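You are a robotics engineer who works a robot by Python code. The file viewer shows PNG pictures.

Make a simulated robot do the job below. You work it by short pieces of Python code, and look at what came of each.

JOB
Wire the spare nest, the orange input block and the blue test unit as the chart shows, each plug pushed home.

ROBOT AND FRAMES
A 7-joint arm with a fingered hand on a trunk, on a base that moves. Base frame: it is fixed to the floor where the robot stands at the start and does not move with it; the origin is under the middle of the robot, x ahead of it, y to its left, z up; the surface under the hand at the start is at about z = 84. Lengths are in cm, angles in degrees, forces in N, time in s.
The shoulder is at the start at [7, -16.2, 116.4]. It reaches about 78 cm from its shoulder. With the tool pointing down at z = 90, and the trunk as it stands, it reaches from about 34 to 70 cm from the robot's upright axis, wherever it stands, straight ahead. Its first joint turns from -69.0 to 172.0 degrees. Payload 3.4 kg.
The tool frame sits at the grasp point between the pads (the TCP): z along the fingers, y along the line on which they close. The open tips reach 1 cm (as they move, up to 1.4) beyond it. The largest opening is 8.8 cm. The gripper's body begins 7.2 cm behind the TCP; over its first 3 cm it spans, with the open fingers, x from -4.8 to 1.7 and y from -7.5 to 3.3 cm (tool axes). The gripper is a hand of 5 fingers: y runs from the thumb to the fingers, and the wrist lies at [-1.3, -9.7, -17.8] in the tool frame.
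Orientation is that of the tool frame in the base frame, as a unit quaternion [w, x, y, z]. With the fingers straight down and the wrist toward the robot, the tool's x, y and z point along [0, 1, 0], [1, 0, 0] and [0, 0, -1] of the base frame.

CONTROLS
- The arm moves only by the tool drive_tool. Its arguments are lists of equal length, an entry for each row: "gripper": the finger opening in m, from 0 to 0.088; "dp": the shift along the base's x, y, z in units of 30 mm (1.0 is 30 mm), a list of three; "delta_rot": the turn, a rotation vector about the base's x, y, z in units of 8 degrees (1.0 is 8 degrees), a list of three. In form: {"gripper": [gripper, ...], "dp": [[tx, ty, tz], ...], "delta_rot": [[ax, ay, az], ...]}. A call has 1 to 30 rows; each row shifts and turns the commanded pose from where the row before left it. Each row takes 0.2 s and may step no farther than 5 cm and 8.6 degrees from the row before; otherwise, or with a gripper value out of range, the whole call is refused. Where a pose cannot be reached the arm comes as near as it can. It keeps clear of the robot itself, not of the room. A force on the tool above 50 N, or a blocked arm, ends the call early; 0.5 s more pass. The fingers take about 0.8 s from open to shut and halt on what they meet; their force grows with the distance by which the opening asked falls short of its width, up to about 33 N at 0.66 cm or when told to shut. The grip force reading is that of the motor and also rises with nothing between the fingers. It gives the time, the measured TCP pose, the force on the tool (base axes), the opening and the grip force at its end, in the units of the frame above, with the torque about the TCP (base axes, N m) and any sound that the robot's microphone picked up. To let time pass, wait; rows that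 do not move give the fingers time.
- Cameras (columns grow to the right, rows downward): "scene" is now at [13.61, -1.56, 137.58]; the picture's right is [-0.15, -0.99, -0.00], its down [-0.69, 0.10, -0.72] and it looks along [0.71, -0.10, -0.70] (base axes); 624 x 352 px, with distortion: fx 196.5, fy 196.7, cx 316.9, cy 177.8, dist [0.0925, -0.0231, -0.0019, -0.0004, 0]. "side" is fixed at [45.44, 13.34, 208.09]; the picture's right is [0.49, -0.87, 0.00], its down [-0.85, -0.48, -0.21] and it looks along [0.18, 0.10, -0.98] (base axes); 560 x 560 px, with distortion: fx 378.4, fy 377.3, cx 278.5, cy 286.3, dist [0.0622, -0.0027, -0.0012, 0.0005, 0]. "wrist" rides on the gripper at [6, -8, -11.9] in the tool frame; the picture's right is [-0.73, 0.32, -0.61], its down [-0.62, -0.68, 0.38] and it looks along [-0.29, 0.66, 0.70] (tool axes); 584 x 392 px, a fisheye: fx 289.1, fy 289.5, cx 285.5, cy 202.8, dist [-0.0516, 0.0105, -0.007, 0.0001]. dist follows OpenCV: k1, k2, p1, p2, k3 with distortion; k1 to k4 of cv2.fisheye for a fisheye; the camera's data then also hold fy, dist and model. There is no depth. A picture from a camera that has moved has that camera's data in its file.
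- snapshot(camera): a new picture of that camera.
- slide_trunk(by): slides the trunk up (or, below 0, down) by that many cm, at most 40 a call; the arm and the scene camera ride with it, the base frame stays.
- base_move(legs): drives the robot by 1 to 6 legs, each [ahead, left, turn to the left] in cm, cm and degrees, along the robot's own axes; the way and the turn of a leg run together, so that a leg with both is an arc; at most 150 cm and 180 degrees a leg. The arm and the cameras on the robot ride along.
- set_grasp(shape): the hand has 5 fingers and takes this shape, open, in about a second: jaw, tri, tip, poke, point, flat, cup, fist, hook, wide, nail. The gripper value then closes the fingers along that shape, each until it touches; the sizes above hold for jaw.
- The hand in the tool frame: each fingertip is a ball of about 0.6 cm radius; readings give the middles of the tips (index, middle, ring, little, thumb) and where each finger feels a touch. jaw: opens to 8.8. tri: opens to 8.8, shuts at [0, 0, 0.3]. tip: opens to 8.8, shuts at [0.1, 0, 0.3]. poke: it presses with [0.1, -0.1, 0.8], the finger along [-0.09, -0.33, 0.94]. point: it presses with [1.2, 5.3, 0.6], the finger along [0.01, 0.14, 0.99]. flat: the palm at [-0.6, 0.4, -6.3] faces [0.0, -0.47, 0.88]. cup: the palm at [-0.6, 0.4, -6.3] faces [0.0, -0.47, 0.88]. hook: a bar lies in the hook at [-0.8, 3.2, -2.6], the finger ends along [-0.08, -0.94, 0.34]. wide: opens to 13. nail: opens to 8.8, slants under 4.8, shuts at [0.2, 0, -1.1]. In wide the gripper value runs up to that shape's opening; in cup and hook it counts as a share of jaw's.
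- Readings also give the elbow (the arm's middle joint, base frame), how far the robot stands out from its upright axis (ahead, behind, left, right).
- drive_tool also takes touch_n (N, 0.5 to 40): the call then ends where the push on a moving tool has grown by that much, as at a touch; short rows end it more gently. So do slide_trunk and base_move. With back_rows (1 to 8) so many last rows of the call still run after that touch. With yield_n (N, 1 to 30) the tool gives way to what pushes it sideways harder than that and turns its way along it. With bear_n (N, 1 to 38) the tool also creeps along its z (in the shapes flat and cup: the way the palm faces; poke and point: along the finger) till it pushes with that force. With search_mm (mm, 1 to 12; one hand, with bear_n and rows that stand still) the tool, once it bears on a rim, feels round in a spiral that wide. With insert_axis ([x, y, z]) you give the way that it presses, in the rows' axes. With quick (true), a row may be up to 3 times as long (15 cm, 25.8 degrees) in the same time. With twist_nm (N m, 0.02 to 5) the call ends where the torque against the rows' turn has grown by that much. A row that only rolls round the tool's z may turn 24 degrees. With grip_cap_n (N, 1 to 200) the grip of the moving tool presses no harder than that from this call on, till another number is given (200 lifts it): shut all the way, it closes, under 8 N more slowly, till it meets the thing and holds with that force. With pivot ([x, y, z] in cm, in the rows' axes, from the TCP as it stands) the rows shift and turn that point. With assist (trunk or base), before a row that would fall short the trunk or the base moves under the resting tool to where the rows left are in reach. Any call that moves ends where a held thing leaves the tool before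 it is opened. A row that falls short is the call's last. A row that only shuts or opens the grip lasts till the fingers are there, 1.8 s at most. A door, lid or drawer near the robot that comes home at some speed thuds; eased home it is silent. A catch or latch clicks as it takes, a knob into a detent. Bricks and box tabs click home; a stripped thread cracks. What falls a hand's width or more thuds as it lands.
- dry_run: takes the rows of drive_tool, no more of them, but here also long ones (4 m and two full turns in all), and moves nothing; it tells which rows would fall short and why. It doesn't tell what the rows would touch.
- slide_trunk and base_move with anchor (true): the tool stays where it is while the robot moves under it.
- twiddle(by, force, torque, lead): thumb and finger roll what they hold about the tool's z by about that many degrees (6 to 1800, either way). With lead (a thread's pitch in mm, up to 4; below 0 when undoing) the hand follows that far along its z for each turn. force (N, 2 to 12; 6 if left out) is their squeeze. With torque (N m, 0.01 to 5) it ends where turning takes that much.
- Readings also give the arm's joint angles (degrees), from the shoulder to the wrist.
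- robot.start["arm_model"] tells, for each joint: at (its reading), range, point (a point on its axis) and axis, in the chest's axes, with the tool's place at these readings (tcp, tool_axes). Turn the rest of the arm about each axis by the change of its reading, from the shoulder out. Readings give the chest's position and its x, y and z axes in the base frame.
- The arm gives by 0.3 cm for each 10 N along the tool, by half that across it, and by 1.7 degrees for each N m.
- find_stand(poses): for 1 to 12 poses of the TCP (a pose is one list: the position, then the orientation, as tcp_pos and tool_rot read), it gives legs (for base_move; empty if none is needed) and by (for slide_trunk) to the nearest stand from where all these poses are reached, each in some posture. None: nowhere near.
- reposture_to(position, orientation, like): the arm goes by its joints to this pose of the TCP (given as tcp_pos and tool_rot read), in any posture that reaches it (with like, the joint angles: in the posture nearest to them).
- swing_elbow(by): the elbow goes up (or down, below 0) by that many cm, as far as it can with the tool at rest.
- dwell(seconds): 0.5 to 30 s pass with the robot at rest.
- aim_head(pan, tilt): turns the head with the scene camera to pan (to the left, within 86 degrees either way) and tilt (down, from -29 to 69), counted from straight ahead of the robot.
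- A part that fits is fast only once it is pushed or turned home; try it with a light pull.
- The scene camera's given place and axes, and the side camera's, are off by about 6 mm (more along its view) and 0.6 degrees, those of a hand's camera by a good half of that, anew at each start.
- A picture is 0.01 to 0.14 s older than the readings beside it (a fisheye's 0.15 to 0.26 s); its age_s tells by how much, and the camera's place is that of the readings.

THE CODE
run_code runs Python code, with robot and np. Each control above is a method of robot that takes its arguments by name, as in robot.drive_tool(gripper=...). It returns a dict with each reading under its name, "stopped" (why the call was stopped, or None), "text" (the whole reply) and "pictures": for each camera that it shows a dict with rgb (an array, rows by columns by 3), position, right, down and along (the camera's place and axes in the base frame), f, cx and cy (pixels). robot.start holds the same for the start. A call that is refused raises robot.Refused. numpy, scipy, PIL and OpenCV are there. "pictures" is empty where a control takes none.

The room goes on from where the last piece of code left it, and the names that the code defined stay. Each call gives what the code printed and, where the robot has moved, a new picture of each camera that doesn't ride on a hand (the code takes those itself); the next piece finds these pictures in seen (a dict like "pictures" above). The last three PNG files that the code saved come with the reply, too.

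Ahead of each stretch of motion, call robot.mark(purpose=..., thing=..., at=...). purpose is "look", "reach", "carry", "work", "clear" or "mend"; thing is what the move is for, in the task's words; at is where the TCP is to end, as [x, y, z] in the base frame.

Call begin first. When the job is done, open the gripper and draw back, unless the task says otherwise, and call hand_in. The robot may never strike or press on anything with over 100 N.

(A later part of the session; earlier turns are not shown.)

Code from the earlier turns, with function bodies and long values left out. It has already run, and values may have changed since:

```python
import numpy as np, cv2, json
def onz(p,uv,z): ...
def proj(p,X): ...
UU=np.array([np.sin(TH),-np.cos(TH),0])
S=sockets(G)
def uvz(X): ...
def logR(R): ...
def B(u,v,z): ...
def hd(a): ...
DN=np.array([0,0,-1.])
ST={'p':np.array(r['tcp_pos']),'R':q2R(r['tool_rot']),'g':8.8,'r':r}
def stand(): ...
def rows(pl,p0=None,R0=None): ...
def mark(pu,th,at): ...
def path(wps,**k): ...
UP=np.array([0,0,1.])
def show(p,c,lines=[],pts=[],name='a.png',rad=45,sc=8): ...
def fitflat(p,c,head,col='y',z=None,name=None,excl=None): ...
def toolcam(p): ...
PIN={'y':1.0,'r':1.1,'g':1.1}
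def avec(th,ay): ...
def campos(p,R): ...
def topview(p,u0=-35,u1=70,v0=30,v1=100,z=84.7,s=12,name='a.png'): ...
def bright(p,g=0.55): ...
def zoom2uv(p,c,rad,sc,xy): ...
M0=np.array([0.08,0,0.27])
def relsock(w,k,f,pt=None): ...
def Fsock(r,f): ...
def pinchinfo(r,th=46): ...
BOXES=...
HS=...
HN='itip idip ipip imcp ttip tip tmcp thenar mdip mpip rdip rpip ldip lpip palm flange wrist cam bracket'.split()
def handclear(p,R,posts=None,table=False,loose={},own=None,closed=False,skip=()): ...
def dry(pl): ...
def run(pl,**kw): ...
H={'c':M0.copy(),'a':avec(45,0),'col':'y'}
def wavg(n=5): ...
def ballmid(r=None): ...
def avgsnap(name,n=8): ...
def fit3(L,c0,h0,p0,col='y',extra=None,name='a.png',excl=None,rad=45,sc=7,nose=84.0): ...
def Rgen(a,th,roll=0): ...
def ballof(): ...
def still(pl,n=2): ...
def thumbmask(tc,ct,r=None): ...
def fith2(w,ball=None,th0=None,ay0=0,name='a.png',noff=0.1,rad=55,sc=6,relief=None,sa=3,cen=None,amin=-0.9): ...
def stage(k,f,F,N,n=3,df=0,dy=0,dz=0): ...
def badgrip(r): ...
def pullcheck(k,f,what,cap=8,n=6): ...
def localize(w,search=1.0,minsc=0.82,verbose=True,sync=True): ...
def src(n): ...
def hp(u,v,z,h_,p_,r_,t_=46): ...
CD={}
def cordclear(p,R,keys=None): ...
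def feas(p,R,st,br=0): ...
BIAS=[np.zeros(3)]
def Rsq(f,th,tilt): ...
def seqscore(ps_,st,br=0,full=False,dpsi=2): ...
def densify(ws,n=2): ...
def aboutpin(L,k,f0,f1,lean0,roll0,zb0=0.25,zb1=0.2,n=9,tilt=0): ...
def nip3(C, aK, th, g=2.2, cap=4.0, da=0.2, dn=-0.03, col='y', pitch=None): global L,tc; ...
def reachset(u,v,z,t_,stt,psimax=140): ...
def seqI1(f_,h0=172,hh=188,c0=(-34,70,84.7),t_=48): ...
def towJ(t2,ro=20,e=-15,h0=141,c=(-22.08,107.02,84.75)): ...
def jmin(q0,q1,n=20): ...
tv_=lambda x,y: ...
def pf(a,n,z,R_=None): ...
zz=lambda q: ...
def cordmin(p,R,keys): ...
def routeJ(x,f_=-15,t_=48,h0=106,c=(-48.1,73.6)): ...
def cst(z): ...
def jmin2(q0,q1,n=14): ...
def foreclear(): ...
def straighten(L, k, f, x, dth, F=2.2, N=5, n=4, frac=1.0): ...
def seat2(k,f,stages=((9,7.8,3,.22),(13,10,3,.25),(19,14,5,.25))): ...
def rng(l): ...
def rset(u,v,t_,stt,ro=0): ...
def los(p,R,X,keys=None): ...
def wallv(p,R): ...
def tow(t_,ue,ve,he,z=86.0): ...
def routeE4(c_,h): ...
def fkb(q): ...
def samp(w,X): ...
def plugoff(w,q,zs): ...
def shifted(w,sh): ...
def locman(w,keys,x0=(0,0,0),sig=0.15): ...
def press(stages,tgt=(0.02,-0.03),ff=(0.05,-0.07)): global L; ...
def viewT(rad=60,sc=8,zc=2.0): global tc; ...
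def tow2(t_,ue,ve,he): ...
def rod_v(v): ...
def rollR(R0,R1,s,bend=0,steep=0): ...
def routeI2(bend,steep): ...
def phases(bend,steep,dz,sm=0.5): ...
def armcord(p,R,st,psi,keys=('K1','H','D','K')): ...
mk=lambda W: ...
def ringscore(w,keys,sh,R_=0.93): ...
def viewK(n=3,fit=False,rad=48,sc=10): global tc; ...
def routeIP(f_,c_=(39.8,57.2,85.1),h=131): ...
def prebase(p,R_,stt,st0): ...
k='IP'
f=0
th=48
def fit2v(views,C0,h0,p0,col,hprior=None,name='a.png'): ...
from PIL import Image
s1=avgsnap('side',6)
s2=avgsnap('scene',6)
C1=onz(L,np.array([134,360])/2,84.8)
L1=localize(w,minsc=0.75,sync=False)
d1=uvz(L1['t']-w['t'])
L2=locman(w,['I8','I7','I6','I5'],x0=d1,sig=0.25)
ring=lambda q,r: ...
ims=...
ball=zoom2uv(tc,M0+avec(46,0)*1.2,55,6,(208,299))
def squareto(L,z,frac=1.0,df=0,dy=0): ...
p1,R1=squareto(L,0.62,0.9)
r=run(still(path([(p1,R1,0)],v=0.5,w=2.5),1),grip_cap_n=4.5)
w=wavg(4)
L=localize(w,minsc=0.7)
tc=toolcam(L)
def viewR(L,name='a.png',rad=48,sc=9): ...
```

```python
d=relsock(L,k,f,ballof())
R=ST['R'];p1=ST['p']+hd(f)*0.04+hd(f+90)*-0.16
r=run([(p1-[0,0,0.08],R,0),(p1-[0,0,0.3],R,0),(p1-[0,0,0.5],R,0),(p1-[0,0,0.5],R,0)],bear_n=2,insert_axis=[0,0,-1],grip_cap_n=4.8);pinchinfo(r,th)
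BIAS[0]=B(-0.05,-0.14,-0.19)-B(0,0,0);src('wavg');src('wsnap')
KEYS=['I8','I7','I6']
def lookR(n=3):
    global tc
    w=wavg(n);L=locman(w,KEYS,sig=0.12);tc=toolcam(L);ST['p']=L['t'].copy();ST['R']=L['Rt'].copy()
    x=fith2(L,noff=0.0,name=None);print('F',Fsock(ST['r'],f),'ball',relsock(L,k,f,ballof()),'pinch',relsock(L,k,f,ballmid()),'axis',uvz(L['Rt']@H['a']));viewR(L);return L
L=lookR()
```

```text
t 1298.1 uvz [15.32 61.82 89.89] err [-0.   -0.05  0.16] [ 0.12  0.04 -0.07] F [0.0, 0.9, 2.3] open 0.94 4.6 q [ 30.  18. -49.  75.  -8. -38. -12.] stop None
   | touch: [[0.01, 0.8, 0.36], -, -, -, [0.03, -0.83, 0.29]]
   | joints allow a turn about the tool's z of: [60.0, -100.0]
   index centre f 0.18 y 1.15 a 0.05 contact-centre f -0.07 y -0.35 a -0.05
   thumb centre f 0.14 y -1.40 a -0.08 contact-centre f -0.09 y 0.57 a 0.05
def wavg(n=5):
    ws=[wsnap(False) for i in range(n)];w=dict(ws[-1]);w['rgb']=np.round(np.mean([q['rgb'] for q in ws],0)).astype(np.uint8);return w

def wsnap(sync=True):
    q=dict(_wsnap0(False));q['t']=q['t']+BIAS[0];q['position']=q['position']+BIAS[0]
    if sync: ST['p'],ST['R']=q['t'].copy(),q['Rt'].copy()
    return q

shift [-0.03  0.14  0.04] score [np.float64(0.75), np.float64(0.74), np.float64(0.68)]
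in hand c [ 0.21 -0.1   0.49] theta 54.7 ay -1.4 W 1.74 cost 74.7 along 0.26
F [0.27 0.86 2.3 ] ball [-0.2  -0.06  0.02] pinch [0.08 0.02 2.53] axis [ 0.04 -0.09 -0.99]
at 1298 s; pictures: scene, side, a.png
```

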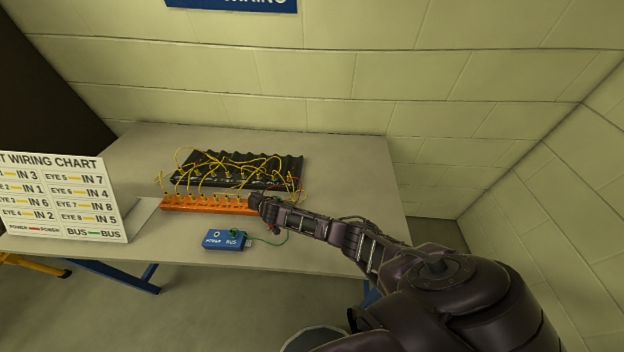

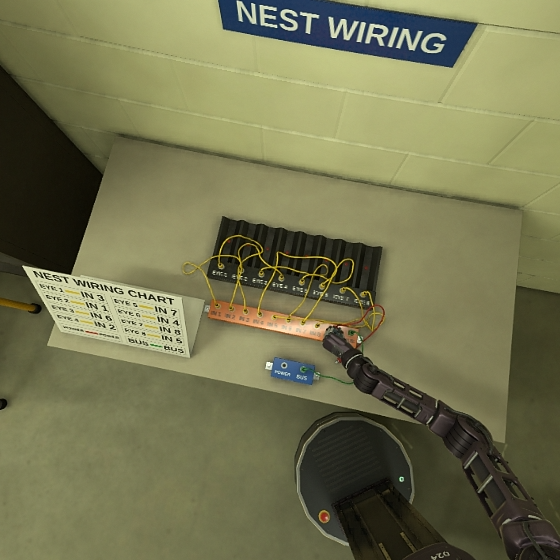

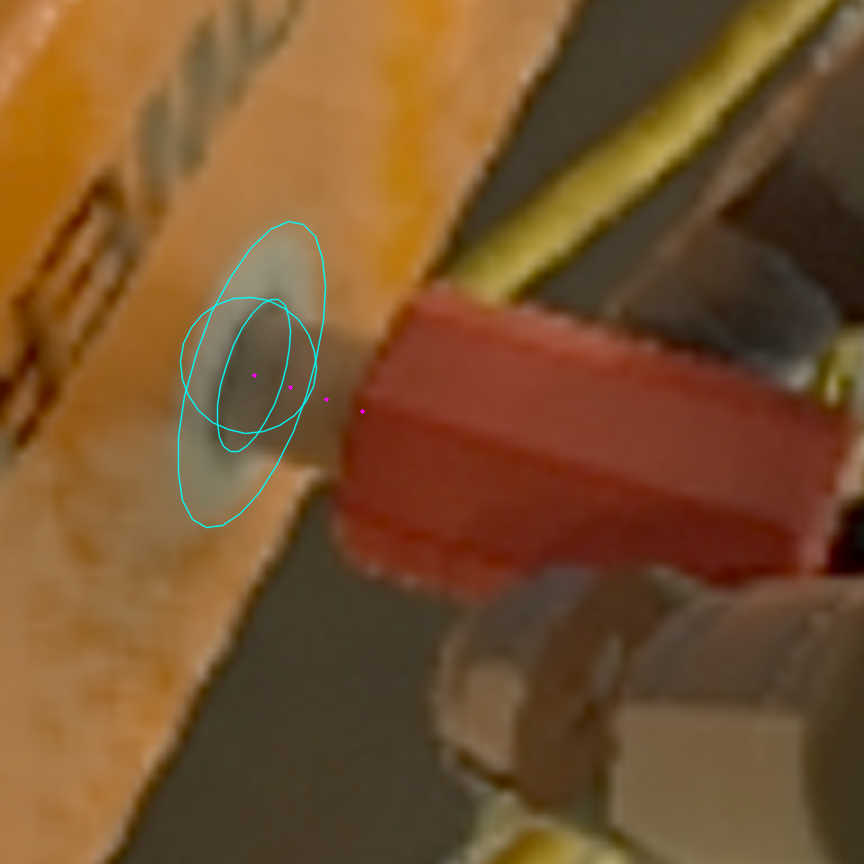

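```python
r=stage(k,f,6,6.5,dz=0.25,df=-0.02,dy=0.02);L=lookR()
if not badgrip(r) and 'snap' not in r['text'] and np.hypot(*Fsock(r,f)[:2])<2.5:
    d=relsock(L,k,f,ballmid());df,dy=np.clip(-d[:2]*0.5+[0.02,-0.02],-0.1,0.1)
    r=stage(k,f,9,8,dz=0.22,df=df,dy=dy);L=lookR()
print([l for l in r['text'].split('\n') if 'sound' in l or 'snap' in l])
```

```text
t 1299.1 uvz [15.37 61.97 89.58] err [ 0.16 -0.16  0.12] [0.12 0.05 0.04] F [0.2, 0.6, 4.2] open 1.13 6.5 q [ 30.  18. -49.  74.  -8. -37. -12.] stop None
   | mean force: [-0.31, 0.13, 3.19]
   | touch: [[0.15, 0.75, 0.35], -, -, -, [-0.01, -0.99, 0.28]]
   | joints allow a turn about the tool's z of: [40.0, -100.0]
   index centre f 0.12 y 1.04 a 0.09 contact-centre f -0.11 y -0.29 a 0.02
   thumb centre f 0.14 y -1.40 a -0.08 contact-centre f -0.07 y 0.41 a 0.02
shift [-0.01  0.05  0.  ] score [np.float64(0.67), np.float64(0.78), np.float64(0.66)]
in hand c [ 0.17 -0.14  0.4 ] theta 55.2 ay -2.2 W 1.76 cost 66.1 along 0.16
F [-0.26  0.22  3.19] ball [-0.29 -0.17 -0.22] pinch [ 0.02 -0.07  2.17] axis [ 0.06 -0.1  -0.99]
t 1300.0 uvz [15.23 61.81 89.42] err [-0.05 -0.04  0.26] [ 0.08 -0.07 -0.16] F [0.3, 0.0, 6.6] open 1.12 8.0 q [ 30.  18. -49.  74.  -9. -37. -12.] stop None
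   | mean force: [0.12, 0.22, 6.62]
   | touch: [[0.0, 0.8, 0.22], -, -, -, [-0.2, -0.8, 0.3]]
   | joints allow a turn about the tool's z of: [30.0, -100.0]
   index centre f 0.16 y 1.26 a -0.03 contact-centre f -0.14 y -0.46 a -0.06
   thumb centre f 0.00 y -1.32 a -0.18 contact-centre f 0.21 y 0.52 a -0.00
shift [ 0.03  0.09 -0.06] score [np.float64(0.75), np.float64(0.78), np.float64(0.48)]
in hand c [ 0.09 -0.07  0.4 ] theta 55.8 ay -2.2 W 1.72 cost 74.4 along 0.20
F [0.18 0.17 6.62] ball [-0.29 -0.09 -0.34] pinch [-0.06  0.09  2.11] axis [ 0.06 -0.11 -0.99]
[]
at 1300 s; pictures: scene, side, a.png
```

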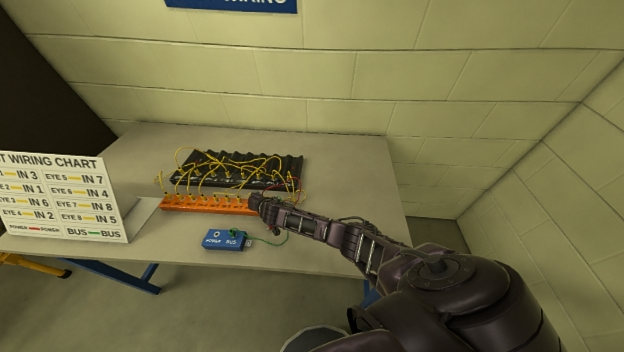

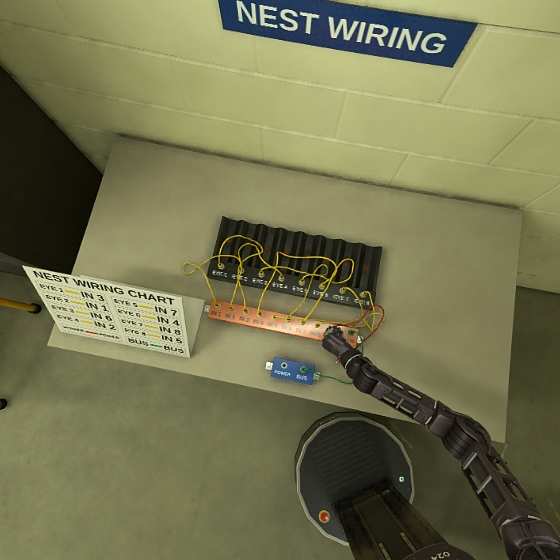

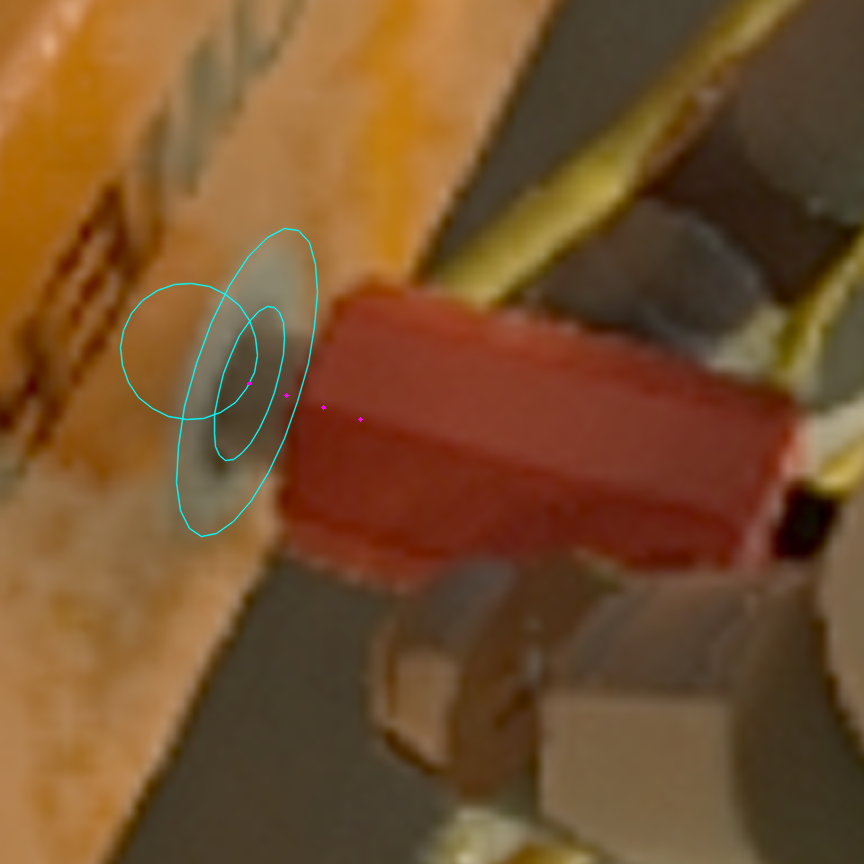

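```python
def pressR(stages,tgt=(-0.02,0.0),ff=(0.03,-0.02)):
    global L,r
    for F_,N_,n_,dz_ in stages:
        d=relsock(L,k,f,ballmid());df,dy=np.clip((np.array(tgt)-d[:2])*0.5+np.array(ff),-0.1,0.1)
        r=stage(k,f,F_,N_,n=n_,df=df,dy=dy,dz=dz_);L=lookR()
        if 'snap' in r['text'] or 'click' in r['text']: print('SNAP');return True
        if badgrip(r) or r['stopped'] or np.hypot(*Fsock(r,f)[:2])>3.5: print('check');return False
    return False
print(pressR(((13,10.5,3,.3),(18,14,4,.3))))
```

```text
t 1300.7 uvz [15.31 61.8  89.17] err [-0.06 -0.04  0.27] [ 0.08 -0.2   0.07] F [-0.6, -0.7, 10.9] open 0.96 10.4 q [ 30.  17. -49.  73.  -9. -36. -12.] stop None
   | mean force: [-0.17, -0.22, 11.05]
   | touch: [[-0.04, 0.79, 0.42], -, -, -, [-0.2, -0.88, 0.27]]
   | joints allow a turn about the tool's z of: [30.0, -90.0]
   index centre f 0.11 y 1.10 a 0.04 contact-centre f 0.08 y -0.31 a -0.03
   thumb centre f 0.25 y -1.36 a -0.18 contact-centre f -0.06 y 0.48 a -0.03
shift [-0.    0.09  0.01] score [np.float64(0.72), np.float64(0.84), np.float64(0.56)]
in hand c [-0.07 -0.11  0.32] theta 55.3 ay -2.4 W 1.78 cost 12.8 along -0.00
F [-0.23 -0.16 11.05] ball [-0.23 -0.12 -0.38] pinch [0.03 0.   1.85] axis [ 0.06 -0.09 -0.99]
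t 1301.8 uvz [15.25 61.89 88.72] err [ 0.07 -0.    0.04] [ 0.1  -0.11  0.07] F [0.9, -1.3, 15.3] open 1.07 14.0 q [ 30.  17. -48.  71. -10. -35. -11.] stop None
   | mean force: [0.18, -0.96, 12.56]
   | touch: [[0.08, 0.87, 0.31], -, -, -, [-0.15, -1.03, 0.24]]
   | joints allow a turn about the tool's z of: [30.0, -90.0]
   | heard: snap
   index centre f 0.09 y 1.10 a 0.02 contact-centre f -0.06 y -0.23 a 0.00
   thumb centre f 0.18 y -1.37 a -0.17 contact-centre f -0.05 y 0.34 a -0.02
shift [ 0.11  0.01 -0.05] score [np.float64(0.78), np.float64(0.75), np.float64(0.52)]
in hand c [-0.12 -0.13  0.25] theta 53.0 ay -0.2 W 1.75 cost 13.6 along -0.09
F [-0.11 -0.97 12.56] ball [-0.24 -0.18 -0.81] pinch [-0.1  -0.14  1.36] axis [ 0.02 -0.05 -1.  ]
SNAP
True
at 1302 s; pictures: scene, side, a.png
```

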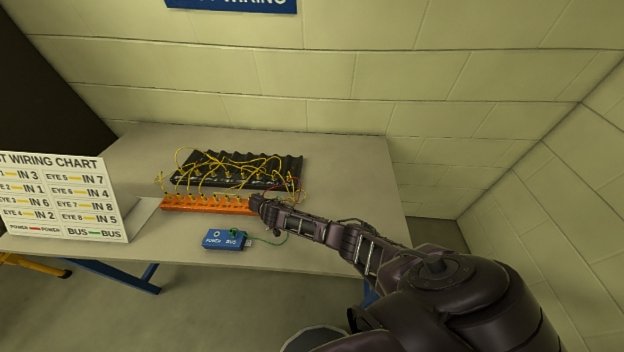

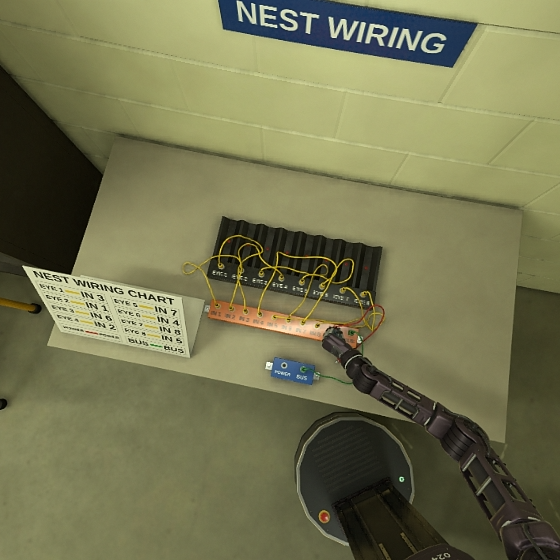

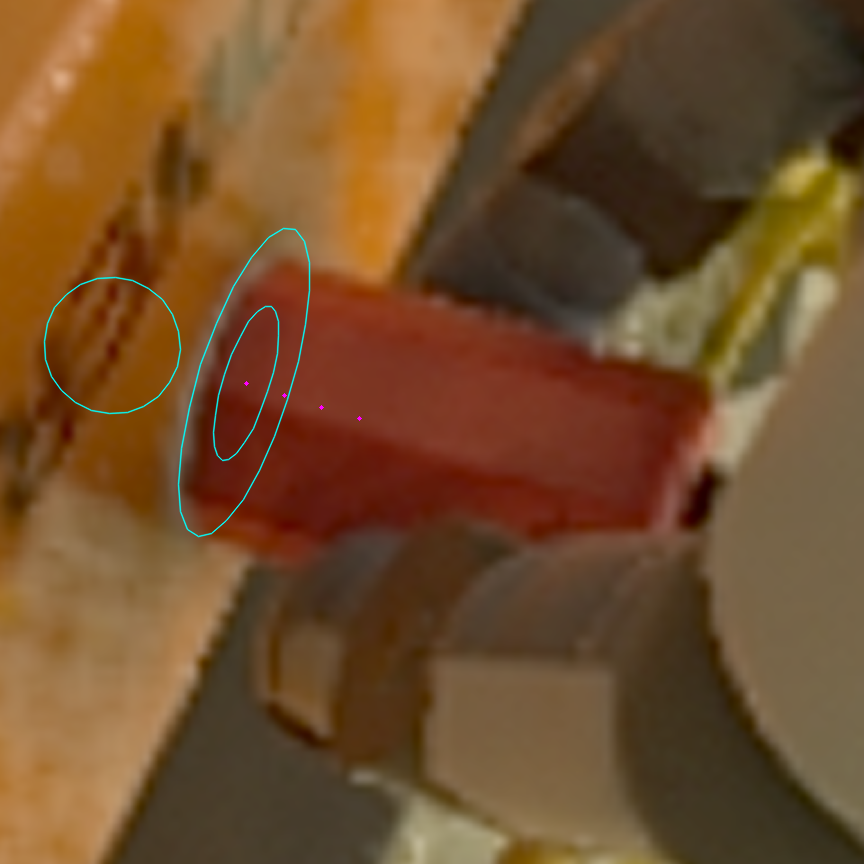

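```python
L=pullcheck(k,f,'POWER on the orange block',cap=9,n=5)
L=lookR()
Image.fromarray(L['rgb']).resize((1168,784),Image.LANCZOS).save('b.png')
```

```text
t 1303.3 uvz [15.42 61.93 89.61] err [ 0.21 -0.01  0.45] [-0.48  0.61 -0.31] F [0.7, -0.3, -4.3] open 1.01 8.6 q [ 30.  18. -49.  74.  -8. -38. -12.] stop None
   | mean force: [1.17, -0.71, -4.62]
   | touch: [[0.15, 0.75, 0.31], -, -, -, [0.54, -0.99, 0.27]]
   | joints allow a turn about the tool's z of: [40.0, -100.0]
no rings
   index centre f 0.09 y 1.10 a 0.02 contact-centre f -0.10 y -0.35 a 0.05
   thumb centre f -0.25 y -1.31 a 0.40 contact-centre f -0.06 y 0.32 a -0.05
pull F [0.7, -0.3, -4.3] pinch [-0.11 -0.13  1.94]
shift [0.04 0.09 0.  ] score [np.float64(0.7), np.float64(0.67), np.float64(0.65)]
in hand c [ 0.68 -0.03  0.53] theta 50.9 ay -0.5 W 1.77 cost 62.6 along 0.42
F [ 0.91 -1.02 -4.62] ball [-0.21 -0.18 -0.73] pinch [-0.02 -0.17  1.94] axis [ 0.03 -0.03 -1.  ]
at 1303 s; pictures: scene, side, a.png, b.png
```

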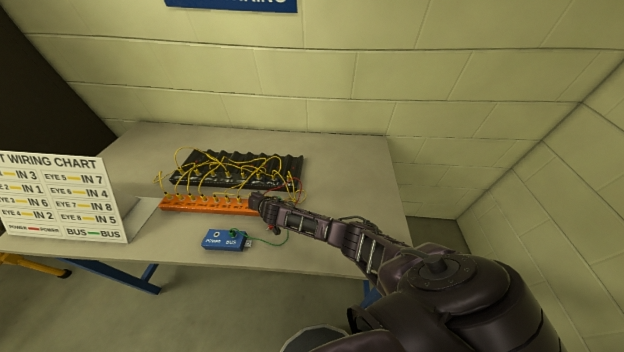

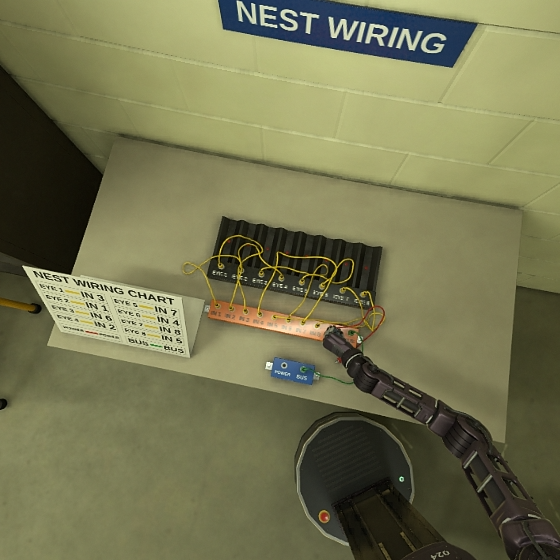

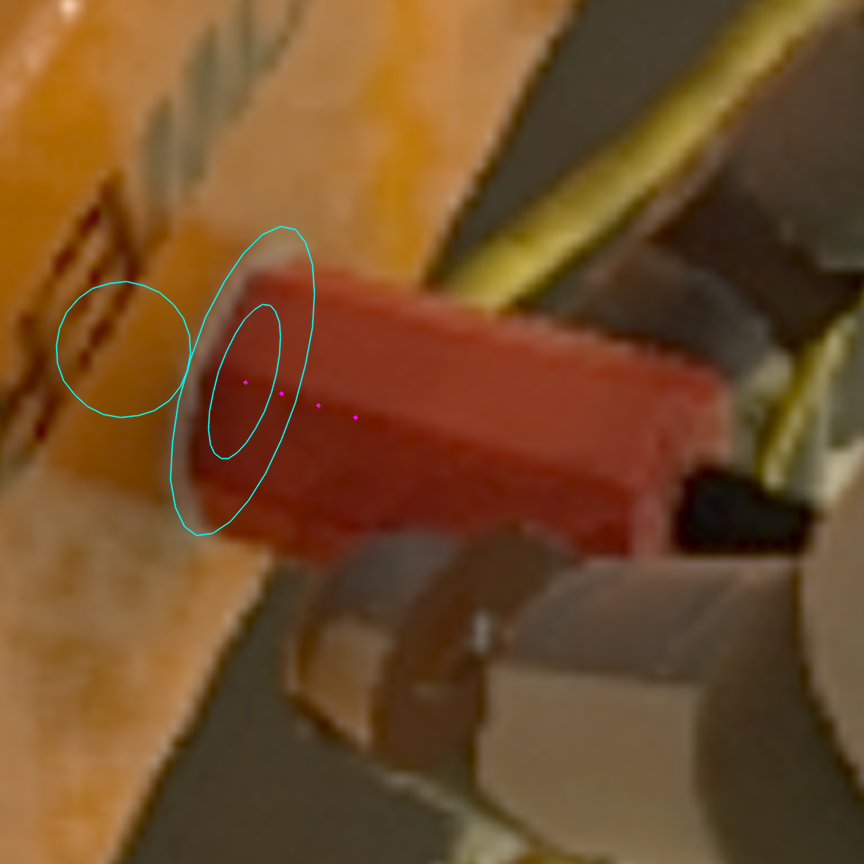

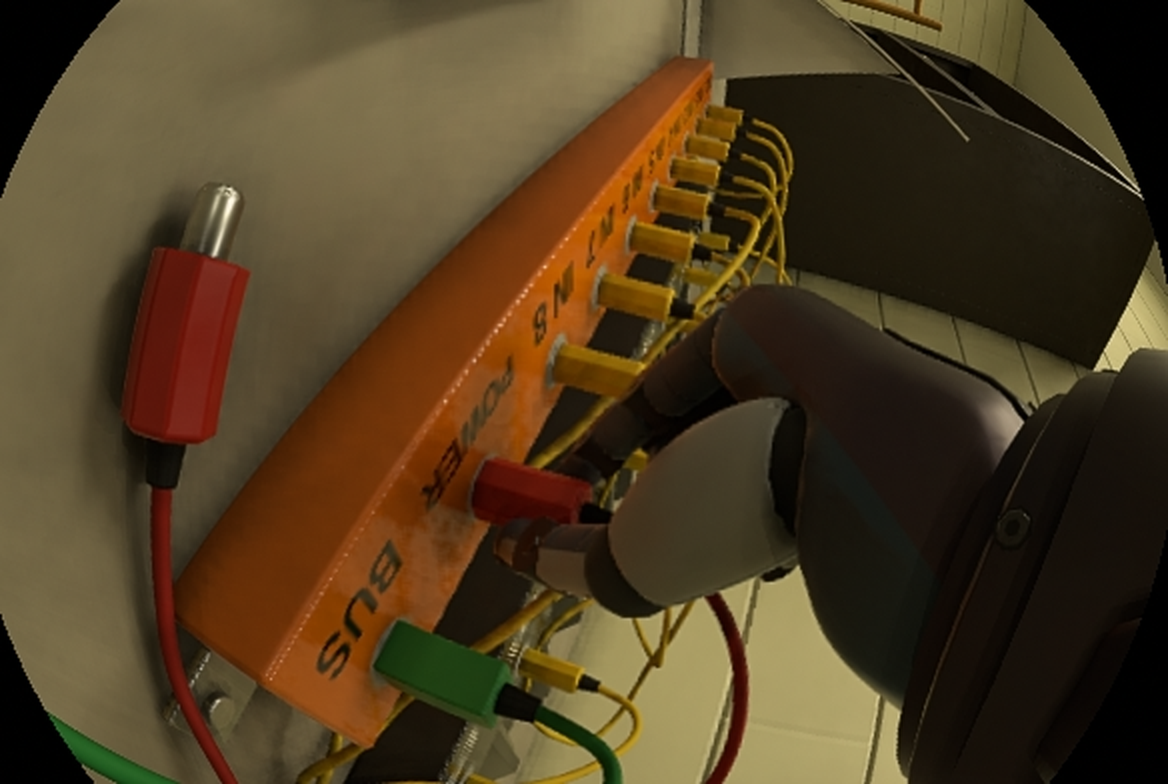

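```python
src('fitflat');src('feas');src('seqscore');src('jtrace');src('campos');print(CD['G']);print(HN);print(HS)
C,hR,e=fitflat(L,B(19.85,53.96,84.8),136,'r');print(uvz(C),hR,e)
s1=avgsnap('side',6);s2=avgsnap('scene',6)
G3=np.array([B(*q[:3]) for q in CD['G']])
a=show(bright(s1,0.7),B(20,56,88),[proj(s1,G3)],[],None,rad=55,sc=7);b=show(bright(s2,0.7),B(20,56,88),[proj(s2,G3)],[],None,rad=55,sc=7)
Image.fromarray(np.hstack([a,b])).save('a.png')
```

```text
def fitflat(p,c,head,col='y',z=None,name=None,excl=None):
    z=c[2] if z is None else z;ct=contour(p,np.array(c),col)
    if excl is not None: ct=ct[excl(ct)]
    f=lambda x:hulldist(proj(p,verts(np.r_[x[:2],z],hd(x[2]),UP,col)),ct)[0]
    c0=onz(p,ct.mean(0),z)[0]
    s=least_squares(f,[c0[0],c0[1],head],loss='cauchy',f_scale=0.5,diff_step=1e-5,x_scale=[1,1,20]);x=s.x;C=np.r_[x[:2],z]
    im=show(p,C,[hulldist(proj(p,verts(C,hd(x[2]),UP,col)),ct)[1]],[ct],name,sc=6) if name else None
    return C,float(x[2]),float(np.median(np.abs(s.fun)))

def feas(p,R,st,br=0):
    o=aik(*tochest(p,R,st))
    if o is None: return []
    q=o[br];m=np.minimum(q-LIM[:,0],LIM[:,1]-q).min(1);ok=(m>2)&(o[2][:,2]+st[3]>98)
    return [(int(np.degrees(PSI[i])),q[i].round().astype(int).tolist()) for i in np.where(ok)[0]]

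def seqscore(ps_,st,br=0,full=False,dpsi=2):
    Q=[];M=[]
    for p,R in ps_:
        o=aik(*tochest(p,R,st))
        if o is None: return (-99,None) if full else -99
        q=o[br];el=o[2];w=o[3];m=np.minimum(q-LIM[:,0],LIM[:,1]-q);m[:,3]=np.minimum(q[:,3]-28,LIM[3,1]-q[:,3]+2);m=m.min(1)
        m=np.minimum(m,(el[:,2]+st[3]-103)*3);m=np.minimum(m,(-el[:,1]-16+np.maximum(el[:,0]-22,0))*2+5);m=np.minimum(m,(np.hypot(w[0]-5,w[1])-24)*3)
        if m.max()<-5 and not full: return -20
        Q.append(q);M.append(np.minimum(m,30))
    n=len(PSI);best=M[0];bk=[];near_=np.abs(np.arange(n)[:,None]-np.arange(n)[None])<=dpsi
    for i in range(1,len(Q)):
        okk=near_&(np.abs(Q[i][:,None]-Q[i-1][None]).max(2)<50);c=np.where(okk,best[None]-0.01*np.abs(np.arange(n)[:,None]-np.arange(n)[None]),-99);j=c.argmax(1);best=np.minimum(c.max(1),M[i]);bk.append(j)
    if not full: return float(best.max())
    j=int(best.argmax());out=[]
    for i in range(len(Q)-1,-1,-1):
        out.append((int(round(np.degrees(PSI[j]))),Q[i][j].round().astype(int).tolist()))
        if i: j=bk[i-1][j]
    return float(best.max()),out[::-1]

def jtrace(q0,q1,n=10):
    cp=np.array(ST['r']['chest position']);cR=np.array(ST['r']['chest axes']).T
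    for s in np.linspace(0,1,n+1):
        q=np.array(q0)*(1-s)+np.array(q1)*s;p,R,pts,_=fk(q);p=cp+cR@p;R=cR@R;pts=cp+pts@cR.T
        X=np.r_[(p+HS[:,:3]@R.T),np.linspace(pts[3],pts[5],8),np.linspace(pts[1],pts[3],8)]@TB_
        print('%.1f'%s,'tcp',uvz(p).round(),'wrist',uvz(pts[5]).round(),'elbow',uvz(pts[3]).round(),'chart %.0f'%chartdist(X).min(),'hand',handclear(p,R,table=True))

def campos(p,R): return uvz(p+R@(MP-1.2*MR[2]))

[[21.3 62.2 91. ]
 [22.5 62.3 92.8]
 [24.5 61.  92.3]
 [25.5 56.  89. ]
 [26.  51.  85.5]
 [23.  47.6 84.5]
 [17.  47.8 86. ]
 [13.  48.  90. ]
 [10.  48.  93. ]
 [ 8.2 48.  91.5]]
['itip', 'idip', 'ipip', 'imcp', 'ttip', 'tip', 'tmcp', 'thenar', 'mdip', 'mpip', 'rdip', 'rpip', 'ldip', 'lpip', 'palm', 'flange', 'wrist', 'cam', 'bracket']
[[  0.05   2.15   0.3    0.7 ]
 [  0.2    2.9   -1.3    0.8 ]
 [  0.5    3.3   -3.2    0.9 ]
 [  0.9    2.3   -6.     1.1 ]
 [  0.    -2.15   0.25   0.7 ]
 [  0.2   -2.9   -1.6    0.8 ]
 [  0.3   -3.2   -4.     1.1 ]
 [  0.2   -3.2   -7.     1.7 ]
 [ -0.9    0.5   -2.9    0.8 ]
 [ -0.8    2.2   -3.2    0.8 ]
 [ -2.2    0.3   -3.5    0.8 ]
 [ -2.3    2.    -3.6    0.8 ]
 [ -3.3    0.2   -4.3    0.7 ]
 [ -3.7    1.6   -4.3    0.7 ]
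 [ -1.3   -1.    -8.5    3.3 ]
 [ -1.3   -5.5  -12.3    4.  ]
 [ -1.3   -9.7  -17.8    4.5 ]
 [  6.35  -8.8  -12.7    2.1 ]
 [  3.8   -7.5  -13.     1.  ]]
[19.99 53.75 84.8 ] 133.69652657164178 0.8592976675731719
at 1303 s; pictures: a.png
```

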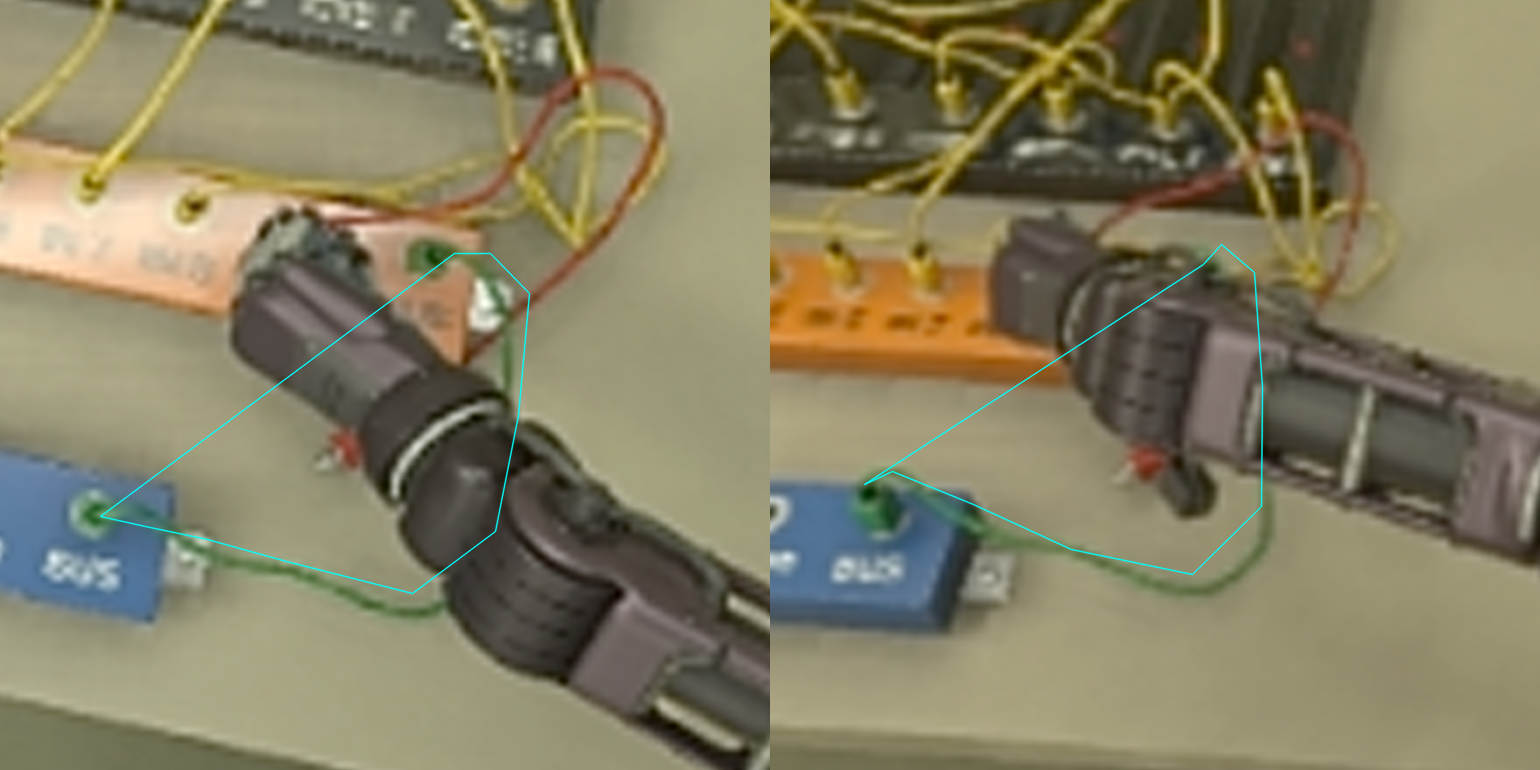

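```python
CD['G']=np.array([[21.0,62.2,91],[22.3,62.3,92.4],[24.2,60.8,91.6],[25.2,56,88.3],[26,50.5,85],[23,46.8,84.3],[17,47.8,85.8],[13,48,89.8],[10,48,92.6],[8.2,48,91.5]])
st=(42.5,7.2,35.1,132.4);print(stand() if callable(stand) else stand)
mc=np.array([0.06,-0.08,0.3])
for th_ in (48,54,60,66):
  for hh in (134,124):
    R=Rgen(hd(hh),th_);pp=C+[0,0,0.2]-hd(hR)*0.22-R@mc
    o=feas(pp,R,st)
    print(th_,hh,handclear(pp,R),cordclear(pp,R,['G']),'%.1f'%cordmin(pp,R,['G']),len(o),o[len(o)//2] if o else None)
for th_ in (48,54,60,66):
  for f_ in (-20,-10,0,10):
    R=Rsq(f_,th_,0);pp=S['TP']+[0,0,1.4]-R@M0;o=feas(pp,R,st)
    print('TP',th_,f_,handclear(pp,R,closed=True,table=True),'%.1f'%cordmin(pp,R,['G']),campos(pp,R).round(1),len(o),o[len(o)//2] if o else None)
```

```text
(np.float64(42.47118712144889), np.float64(7.164919015234879), np.float64(35.050000000000004), 132.39)
48 134 (-1.0, 'rpip/0') [('G', 'palm', -2.2)] -2.2 33 (50, [23, 29, -39, 66, 88, -34, -9])
48 124 (-0.7, 'rpip/0') [('G', 'palm', -1.4)] -1.3 34 (55, [21, 32, -44, 73, 71, -23, 18])
54 134 (-0.9, 'rpip/0') [('G', 'palm', -1.8)] -1.8 35 (55, [25, 31, -45, 71, 76, -31, 5])
54 124 (-0.6, 'rpip/0') [('G', 'palm', -1.0)] -1.0 32 (50, [19, 30, -40, 77, 53, -29, 28])
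60 134 (-0.6, 'rpip/0') [('G', 'palm', -1.1)] -1.1 33 (50, [23, 29, -40, 75, 59, -35, 14])
60 124 (-0.4, 'rpip/0') [('G', 'palm', -0.5)] -0.5 32 (50, [20, 29, -41, 81, 40, -34, 38])
66 134 (-0.1, 'rpip/0') [('G', 'palm', -0.3)] -0.3 33 (50, [23, 29, -41, 79, 46, -38, 22])
66 124 (-0.0, 'rpip/0') [('G', 'palm', 0.1)] 0.2 34 (55, [23, 31, -47, 83, 30, -37, 49])
TP 48 -20 (0.7, 'itip/1') 4.4 [ 5.5 32.  92.8] 22 (80, [49, -14, -92, 43, -8, -65, 40])
TP 48 -10 (0.7, 'itip/1') 3.9 [ 8.3 32.9 92.8] 27 (75, [47, -6, -88, 54, -13, -60, 32])
TP 48 0 (0.7, 'itip/1') 3.1 [10.8 34.2 92.8] 29 (70, [44, -1, -82, 62, -15, -53, 22])
TP 48 10 (0.7, 'itip/1') 2.3 [13.1 35.9 92.8] 30 (70, [43, 4, -81, 66, -12, -44, 14])
TP 54 -20 (0.7, 'itip/1') 4.5 [ 5.4 31.7 91.3] 15 (75, [46, -18, -89, 35, -17, -65, 39])
TP 54 -10 (0.7, 'itip/1') 4.1 [ 8.2 32.5 91.3] 27 (75, [45, -9, -89, 50, -19, -62, 33])
TP 54 0 (0.7, 'itip/1') 3.3 [10.8 33.8 91.3] 29 (70, [43, -2, -84, 59, -23, -54, 25])
TP 54 10 (0.7, 'itip/1') 2.5 [13.1 35.6 91.3] 30 (70, [42, 3, -82, 65, -22, -45, 18])
TP 60 -20 (0.7, 'itip/1') 4.6 [ 5.4 31.5 89.9] 0 None
TP 60 -10 (0.7, 'itip/1') 4.2 [ 8.2 32.3 89.9] 25 (75, [44, -12, -90, 44, -25, -63, 35])
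TP 60 0 (0.7, 'itip/1') 3.6 [10.8 33.6 89.9] 29 (70, [41, -4, -85, 56, -30, -56, 27])
TP 60 10 (0.7, 'itip/1') 2.7 [13.2 35.4 89.9] 30 (70, [40, 2, -84, 62, -31, -47, 22])
TP 66 -20 (0.7, 'itip/1') 4.8 [ 5.3 31.5 88.3] 0 None
TP 66 -10 (0.7, 'itip/1') 4.3 [ 8.2 32.3 88.3] 20 (75, [42, -16, -91, 37, -32, -63, 37])
TP 66 0 (0.7, 'itip/1') 3.8 [10.8 33.6 88.3] 27 (70, [40, -7, -86, 51, -38, -57, 30])
TP 66 10 (0.7, 'itip/1') 2.9 [13.2 35.3 88.3] 29 (65, [37, 0, -80, 59, -43, -46, 23])
at 1303 s; pictures: none, as the robot has not moved
```

```python
print(BOXES[:2])
for th_ in (48,56,64,72,80):
  row=[]
  for hh in (134,124,116,108):
    R=Rgen(hd(hh),th_);pp=C+[0,0,0.0]-hd(hR)*0.15-R@mc
    o=feas(pp,R,st);row.append((hh,handclear(pp,R),round(float(cordmin(pp,R,['G'])),1),len(o)))
  print(th_,row)
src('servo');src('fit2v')
C,hR,e=fitflat(L,C,hR,'r',name='a.png');print(uvz(C),hR,e)
C3,a3,x3=fit3(L,C,hR,0,col='r',name='b.png');print(uvz(C3),uvz(a3),x3)
```

```text
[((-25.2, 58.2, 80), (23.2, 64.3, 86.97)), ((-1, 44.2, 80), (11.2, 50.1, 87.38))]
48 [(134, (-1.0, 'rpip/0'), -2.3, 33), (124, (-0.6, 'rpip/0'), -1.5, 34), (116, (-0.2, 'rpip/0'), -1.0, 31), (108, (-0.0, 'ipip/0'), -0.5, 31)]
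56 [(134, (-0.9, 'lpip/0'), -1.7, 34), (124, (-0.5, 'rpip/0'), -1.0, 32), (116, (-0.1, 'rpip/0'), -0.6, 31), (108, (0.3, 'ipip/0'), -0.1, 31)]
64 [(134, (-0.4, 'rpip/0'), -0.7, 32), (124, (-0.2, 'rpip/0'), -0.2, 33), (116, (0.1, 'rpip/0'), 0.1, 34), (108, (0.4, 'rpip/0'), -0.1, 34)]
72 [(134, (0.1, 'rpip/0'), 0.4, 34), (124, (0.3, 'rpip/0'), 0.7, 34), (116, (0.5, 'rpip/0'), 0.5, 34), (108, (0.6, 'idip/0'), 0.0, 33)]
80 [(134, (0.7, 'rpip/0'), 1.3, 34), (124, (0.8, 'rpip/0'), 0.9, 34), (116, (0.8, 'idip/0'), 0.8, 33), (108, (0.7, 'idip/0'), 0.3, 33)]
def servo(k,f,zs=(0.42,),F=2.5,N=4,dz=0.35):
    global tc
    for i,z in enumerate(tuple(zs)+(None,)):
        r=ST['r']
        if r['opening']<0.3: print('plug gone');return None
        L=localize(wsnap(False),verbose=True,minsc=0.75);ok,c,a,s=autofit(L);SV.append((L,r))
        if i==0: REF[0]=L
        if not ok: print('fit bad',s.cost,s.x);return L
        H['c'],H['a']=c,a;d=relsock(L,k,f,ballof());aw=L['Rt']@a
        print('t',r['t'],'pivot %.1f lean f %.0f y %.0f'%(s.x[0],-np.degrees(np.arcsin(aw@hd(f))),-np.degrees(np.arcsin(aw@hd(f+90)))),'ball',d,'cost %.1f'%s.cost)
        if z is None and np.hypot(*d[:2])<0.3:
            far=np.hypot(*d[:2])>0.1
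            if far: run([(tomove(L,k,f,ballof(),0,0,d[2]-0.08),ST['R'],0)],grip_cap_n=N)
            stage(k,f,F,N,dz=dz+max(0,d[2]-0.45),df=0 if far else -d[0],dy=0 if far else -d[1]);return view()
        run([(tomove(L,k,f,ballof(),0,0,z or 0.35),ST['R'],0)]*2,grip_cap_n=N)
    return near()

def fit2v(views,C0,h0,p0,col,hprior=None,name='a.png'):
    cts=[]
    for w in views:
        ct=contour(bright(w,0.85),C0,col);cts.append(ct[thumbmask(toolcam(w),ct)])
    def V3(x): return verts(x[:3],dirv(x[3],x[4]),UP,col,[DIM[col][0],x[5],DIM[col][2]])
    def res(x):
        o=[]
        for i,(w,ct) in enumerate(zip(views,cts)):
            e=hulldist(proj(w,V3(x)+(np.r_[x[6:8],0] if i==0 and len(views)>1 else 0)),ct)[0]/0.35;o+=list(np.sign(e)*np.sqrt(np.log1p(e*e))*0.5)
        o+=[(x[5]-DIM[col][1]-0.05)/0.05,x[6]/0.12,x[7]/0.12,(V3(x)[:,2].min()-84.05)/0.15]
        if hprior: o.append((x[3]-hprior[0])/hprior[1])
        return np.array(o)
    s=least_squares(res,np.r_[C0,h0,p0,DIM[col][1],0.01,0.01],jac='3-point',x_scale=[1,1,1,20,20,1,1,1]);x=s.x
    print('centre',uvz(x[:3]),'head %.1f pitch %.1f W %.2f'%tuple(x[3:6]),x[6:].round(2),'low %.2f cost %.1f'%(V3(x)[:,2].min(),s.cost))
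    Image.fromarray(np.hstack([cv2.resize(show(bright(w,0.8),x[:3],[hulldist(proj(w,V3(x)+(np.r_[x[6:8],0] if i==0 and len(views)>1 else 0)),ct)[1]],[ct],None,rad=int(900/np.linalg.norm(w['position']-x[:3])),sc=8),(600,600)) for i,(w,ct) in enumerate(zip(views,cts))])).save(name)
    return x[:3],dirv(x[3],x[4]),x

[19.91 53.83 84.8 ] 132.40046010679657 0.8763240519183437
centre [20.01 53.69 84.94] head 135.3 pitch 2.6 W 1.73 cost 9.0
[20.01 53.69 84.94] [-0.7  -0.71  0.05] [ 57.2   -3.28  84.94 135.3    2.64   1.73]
at 1303 s; pictures: a.png, b.png
```

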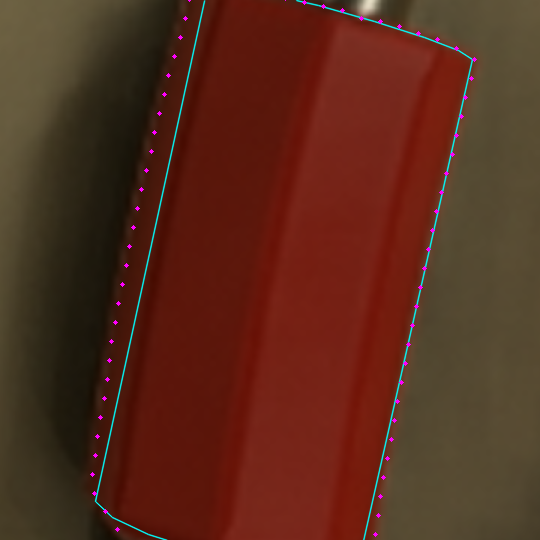

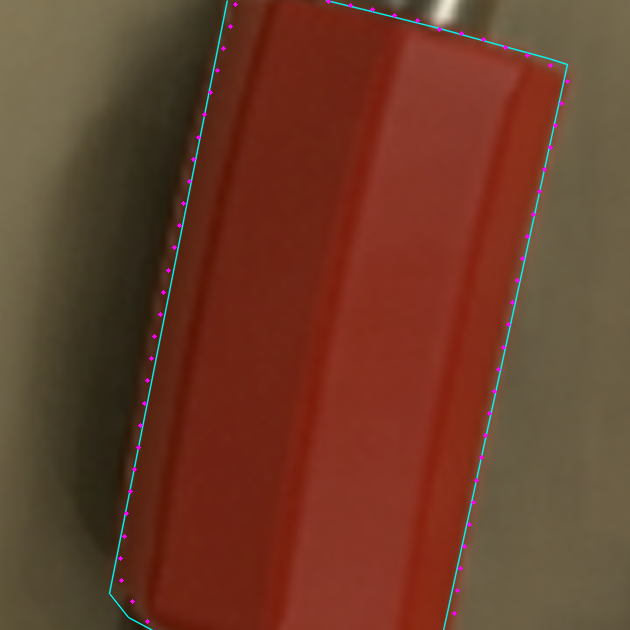

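```python
C=B(20.0,53.72,84.85);hR=135
R0=ST['R'];p0=ST['p'];Rp=Rgen(hd(132),78);pp=C-hd(hR)*0.22-Rp@mc
Rm=rod_v(logR(Rp@R0.T)*0.45)@R0
wp=[(p0+[0,0,0.9]-hd(0)*0.2,R0,2.8),(p0+[0,0,1.6]-hd(0)*3.0,R0,2.8),(B(17.5,55.3,91),Rm,2.8),(pp+[0,0,3.6]+hd(132)*0.6,Rp,2.8),(pp+[0,0,1.9],Rp,2.8)]
pl=[(p0-[0,0,0.25],R0,2.8)]*2+still(path(wp,blend=1.2,w=8.4,v=3,p0=p0-[0,0,0.25],g0=2.8),1)
for p_,R_,g_ in pl: print(uvz(p_).round(1),handclear(p_,R_,table=True),round(float(cordmin(p_,R_,['G'])),1))
print(dry(pl))
Rd=Rgen(hd(100),45);pd=B(16,53.3,84.85)-Rd@mc
W2=[(14,53.6,88.3,98,4,4),(9.5,53.8,92.6,94,22,36),(4.5,52,94.3,90,52,70),(2.3,48.8,93.6,90,78,87)]
ws=[hp(*w_,45) for w_ in W2];Rh=Rsq(0,45,0);seq=[(pp,Rp),(pd,Rd)]+ws+[(S['TP']+[0,0,3.8]-Rh@M0,Rh),(S['TP']+[0,0,1.4]-Rh@M0,Rh)]
for p_,R_ in seq: print(uvz(p_).round(1),handclear(p_,R_,closed=True),round(float(cordmin(p_,R_,['G'])),1))
print(seqscore(densify(seq) if 0 else seq,st,full=True))
print(robot.dry_run(**rows([(p_,R_,0) for p_,R_,_ in pl[::3]]+[(p_,R_,0) for p_,R_ in seq]))['text'][:400])
```

```text
[15.4 62.  89.1] (0.7, 'itip/22') 3.0
[15.4 62.  89.1] (0.7, 'itip/22') 3.0
[15.4 61.7 90.1] (0.8, 'itip/22') 3.1
[15.4 59.6 90.8] (1.8, 'itip/22') 4.2
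[15.8 58.3 91. ] (2.6, 'itip/22') 4.7
[16.3 57.4 91. ] (3.1, 'itip/22') 5.1
[16.8 56.5 91. ] (3.3, 'itip/0') 5.7
[17.3 55.7 91. ] (3.6, 'itip/0') 6.2
[17.8 55.1 90.7] (3.6, 'itip/0') 5.9
[18.2 54.8 90.3] (3.3, 'itip/0') 5.7
[18.6 54.5 89.9] (3.0, 'itip/0') 4.7
[19.1 54.1 89.4] (2.9, 'itip/0') 4.0
[19.5 53.8 89. ] (2.7, 'itip/0') 3.1
[19.9 53.8 88.1] (2.3, 'itip/0') 2.1
[20.2 54.  87. ] (1.6, 'idip/0') 1.4
[20.2 54.  87. ] (1.6, 'idip/0') 1.4
True
[20.2 54.  85.1] (0.6, 'rpip/0') 1.0
[16.2 53.4 85. ] (0.5, 'ipip/0') -0.0
[14.2 53.6 88.5] (2.6, 'lpip/0') 3.1
[ 9.7 53.7 92.8] (3.6, 'tip/24') 1.9
[ 4.6 51.9 94.5] (3.3, 'tmcp/24') 2.3
[ 2.3 48.7 93.8] (4.0, 'tip/24') 3.8
[ 2.1 47.9 91.4] (3.1, 'itip/1') 3.4
[ 2.1 47.9 89. ] (0.7, 'itip/1') 3.0
(1.9566065261700214, [(45, [21, 25, -40, 84, 24, -48, 32]), (35, [12, 18, -33, 79, 4, -26, 80]), (35, [14, 17, -36, 86, -6, -37, 87]), (35, [19, 9, -45, 83, -45, -46, 88]), (35, [23, 2, -49, 76, -52, -42, 51]), (40, [29, 0, -55, 76, -26, -48, 9]), (45, [34, -3, -60, 68, -18, -53, 0]), (50, [35, -3, -64, 62, -19, -49, 7])])
every row is in reach
fingertips at the last pose, as now bent (base frame): [[46.2, 13.2, 89.2], [43.5, 11.0, 93.3], [44.1, 11.0, 94.7], [44.5, 11.1, 95.7], [46.6, 10.8, 88.8]]
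at 1303 s; pictures: scene, side
```

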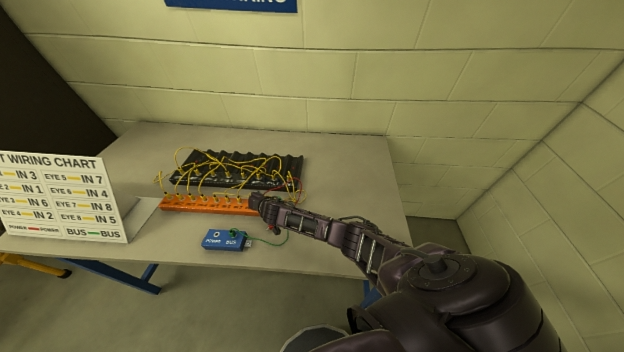

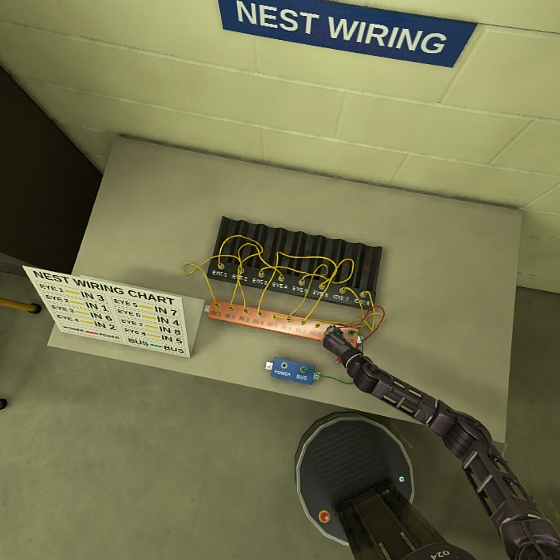

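```python
mark('clear','red plug in POWER on the orange block',pl[3][0]);r=run(pl[:4])
mark('reach','other red plug',pp);r=run(pl[4:])
BIAS[0]=np.zeros(3)
w=wavg(3);L=localize(w,minsc=0.75);tc=toolcam(L)
Image.fromarray(L['rgb']).resize((1168,784),Image.LANCZOS).save('b.png')
th=78
C3,a3,x3=fit3(L,C,hR,0,col='r',name='a.png',excl=lambda ct:thumbmask(tc,ct))
print(fitflat(L,C,hR,'r',excl=lambda ct:thumbmask(tc,ct)))
```

```text
t 1304.6 uvz [15.53 59.58 91.17] err [-0.02 -0.13  0.38] [-0.11 -0.16 -0.21] F [0.0, 0.1, 0.9] open 2.85 0.0 q [ 28.  19. -49.  82.  -9. -44. -12.] stop None
   | joints allow a turn about the tool's z of: [60.0, -120.0]
t 1307.3 uvz [20.23 54.1  87.32] err [ 0.09 -0.01  0.29] [ 0.14 -0.02  0.05] F [0.0, -0.2, -0.4] open 2.85 0.0 q [ 15.  13. -20.  87.  20. -59.  16.] stop None
   | joints allow a turn about the tool's z of: [50.0, -90.0]
no rings
centre [20.09 53.72 84.99] head 130.8 pitch -5.9 W 1.70 cost 3.4
(array([57.35, -3.29, 84.85]), 134.665633912174, 0.41978060585040367)
at 1307 s; pictures: scene, side, b.png, a.png
```

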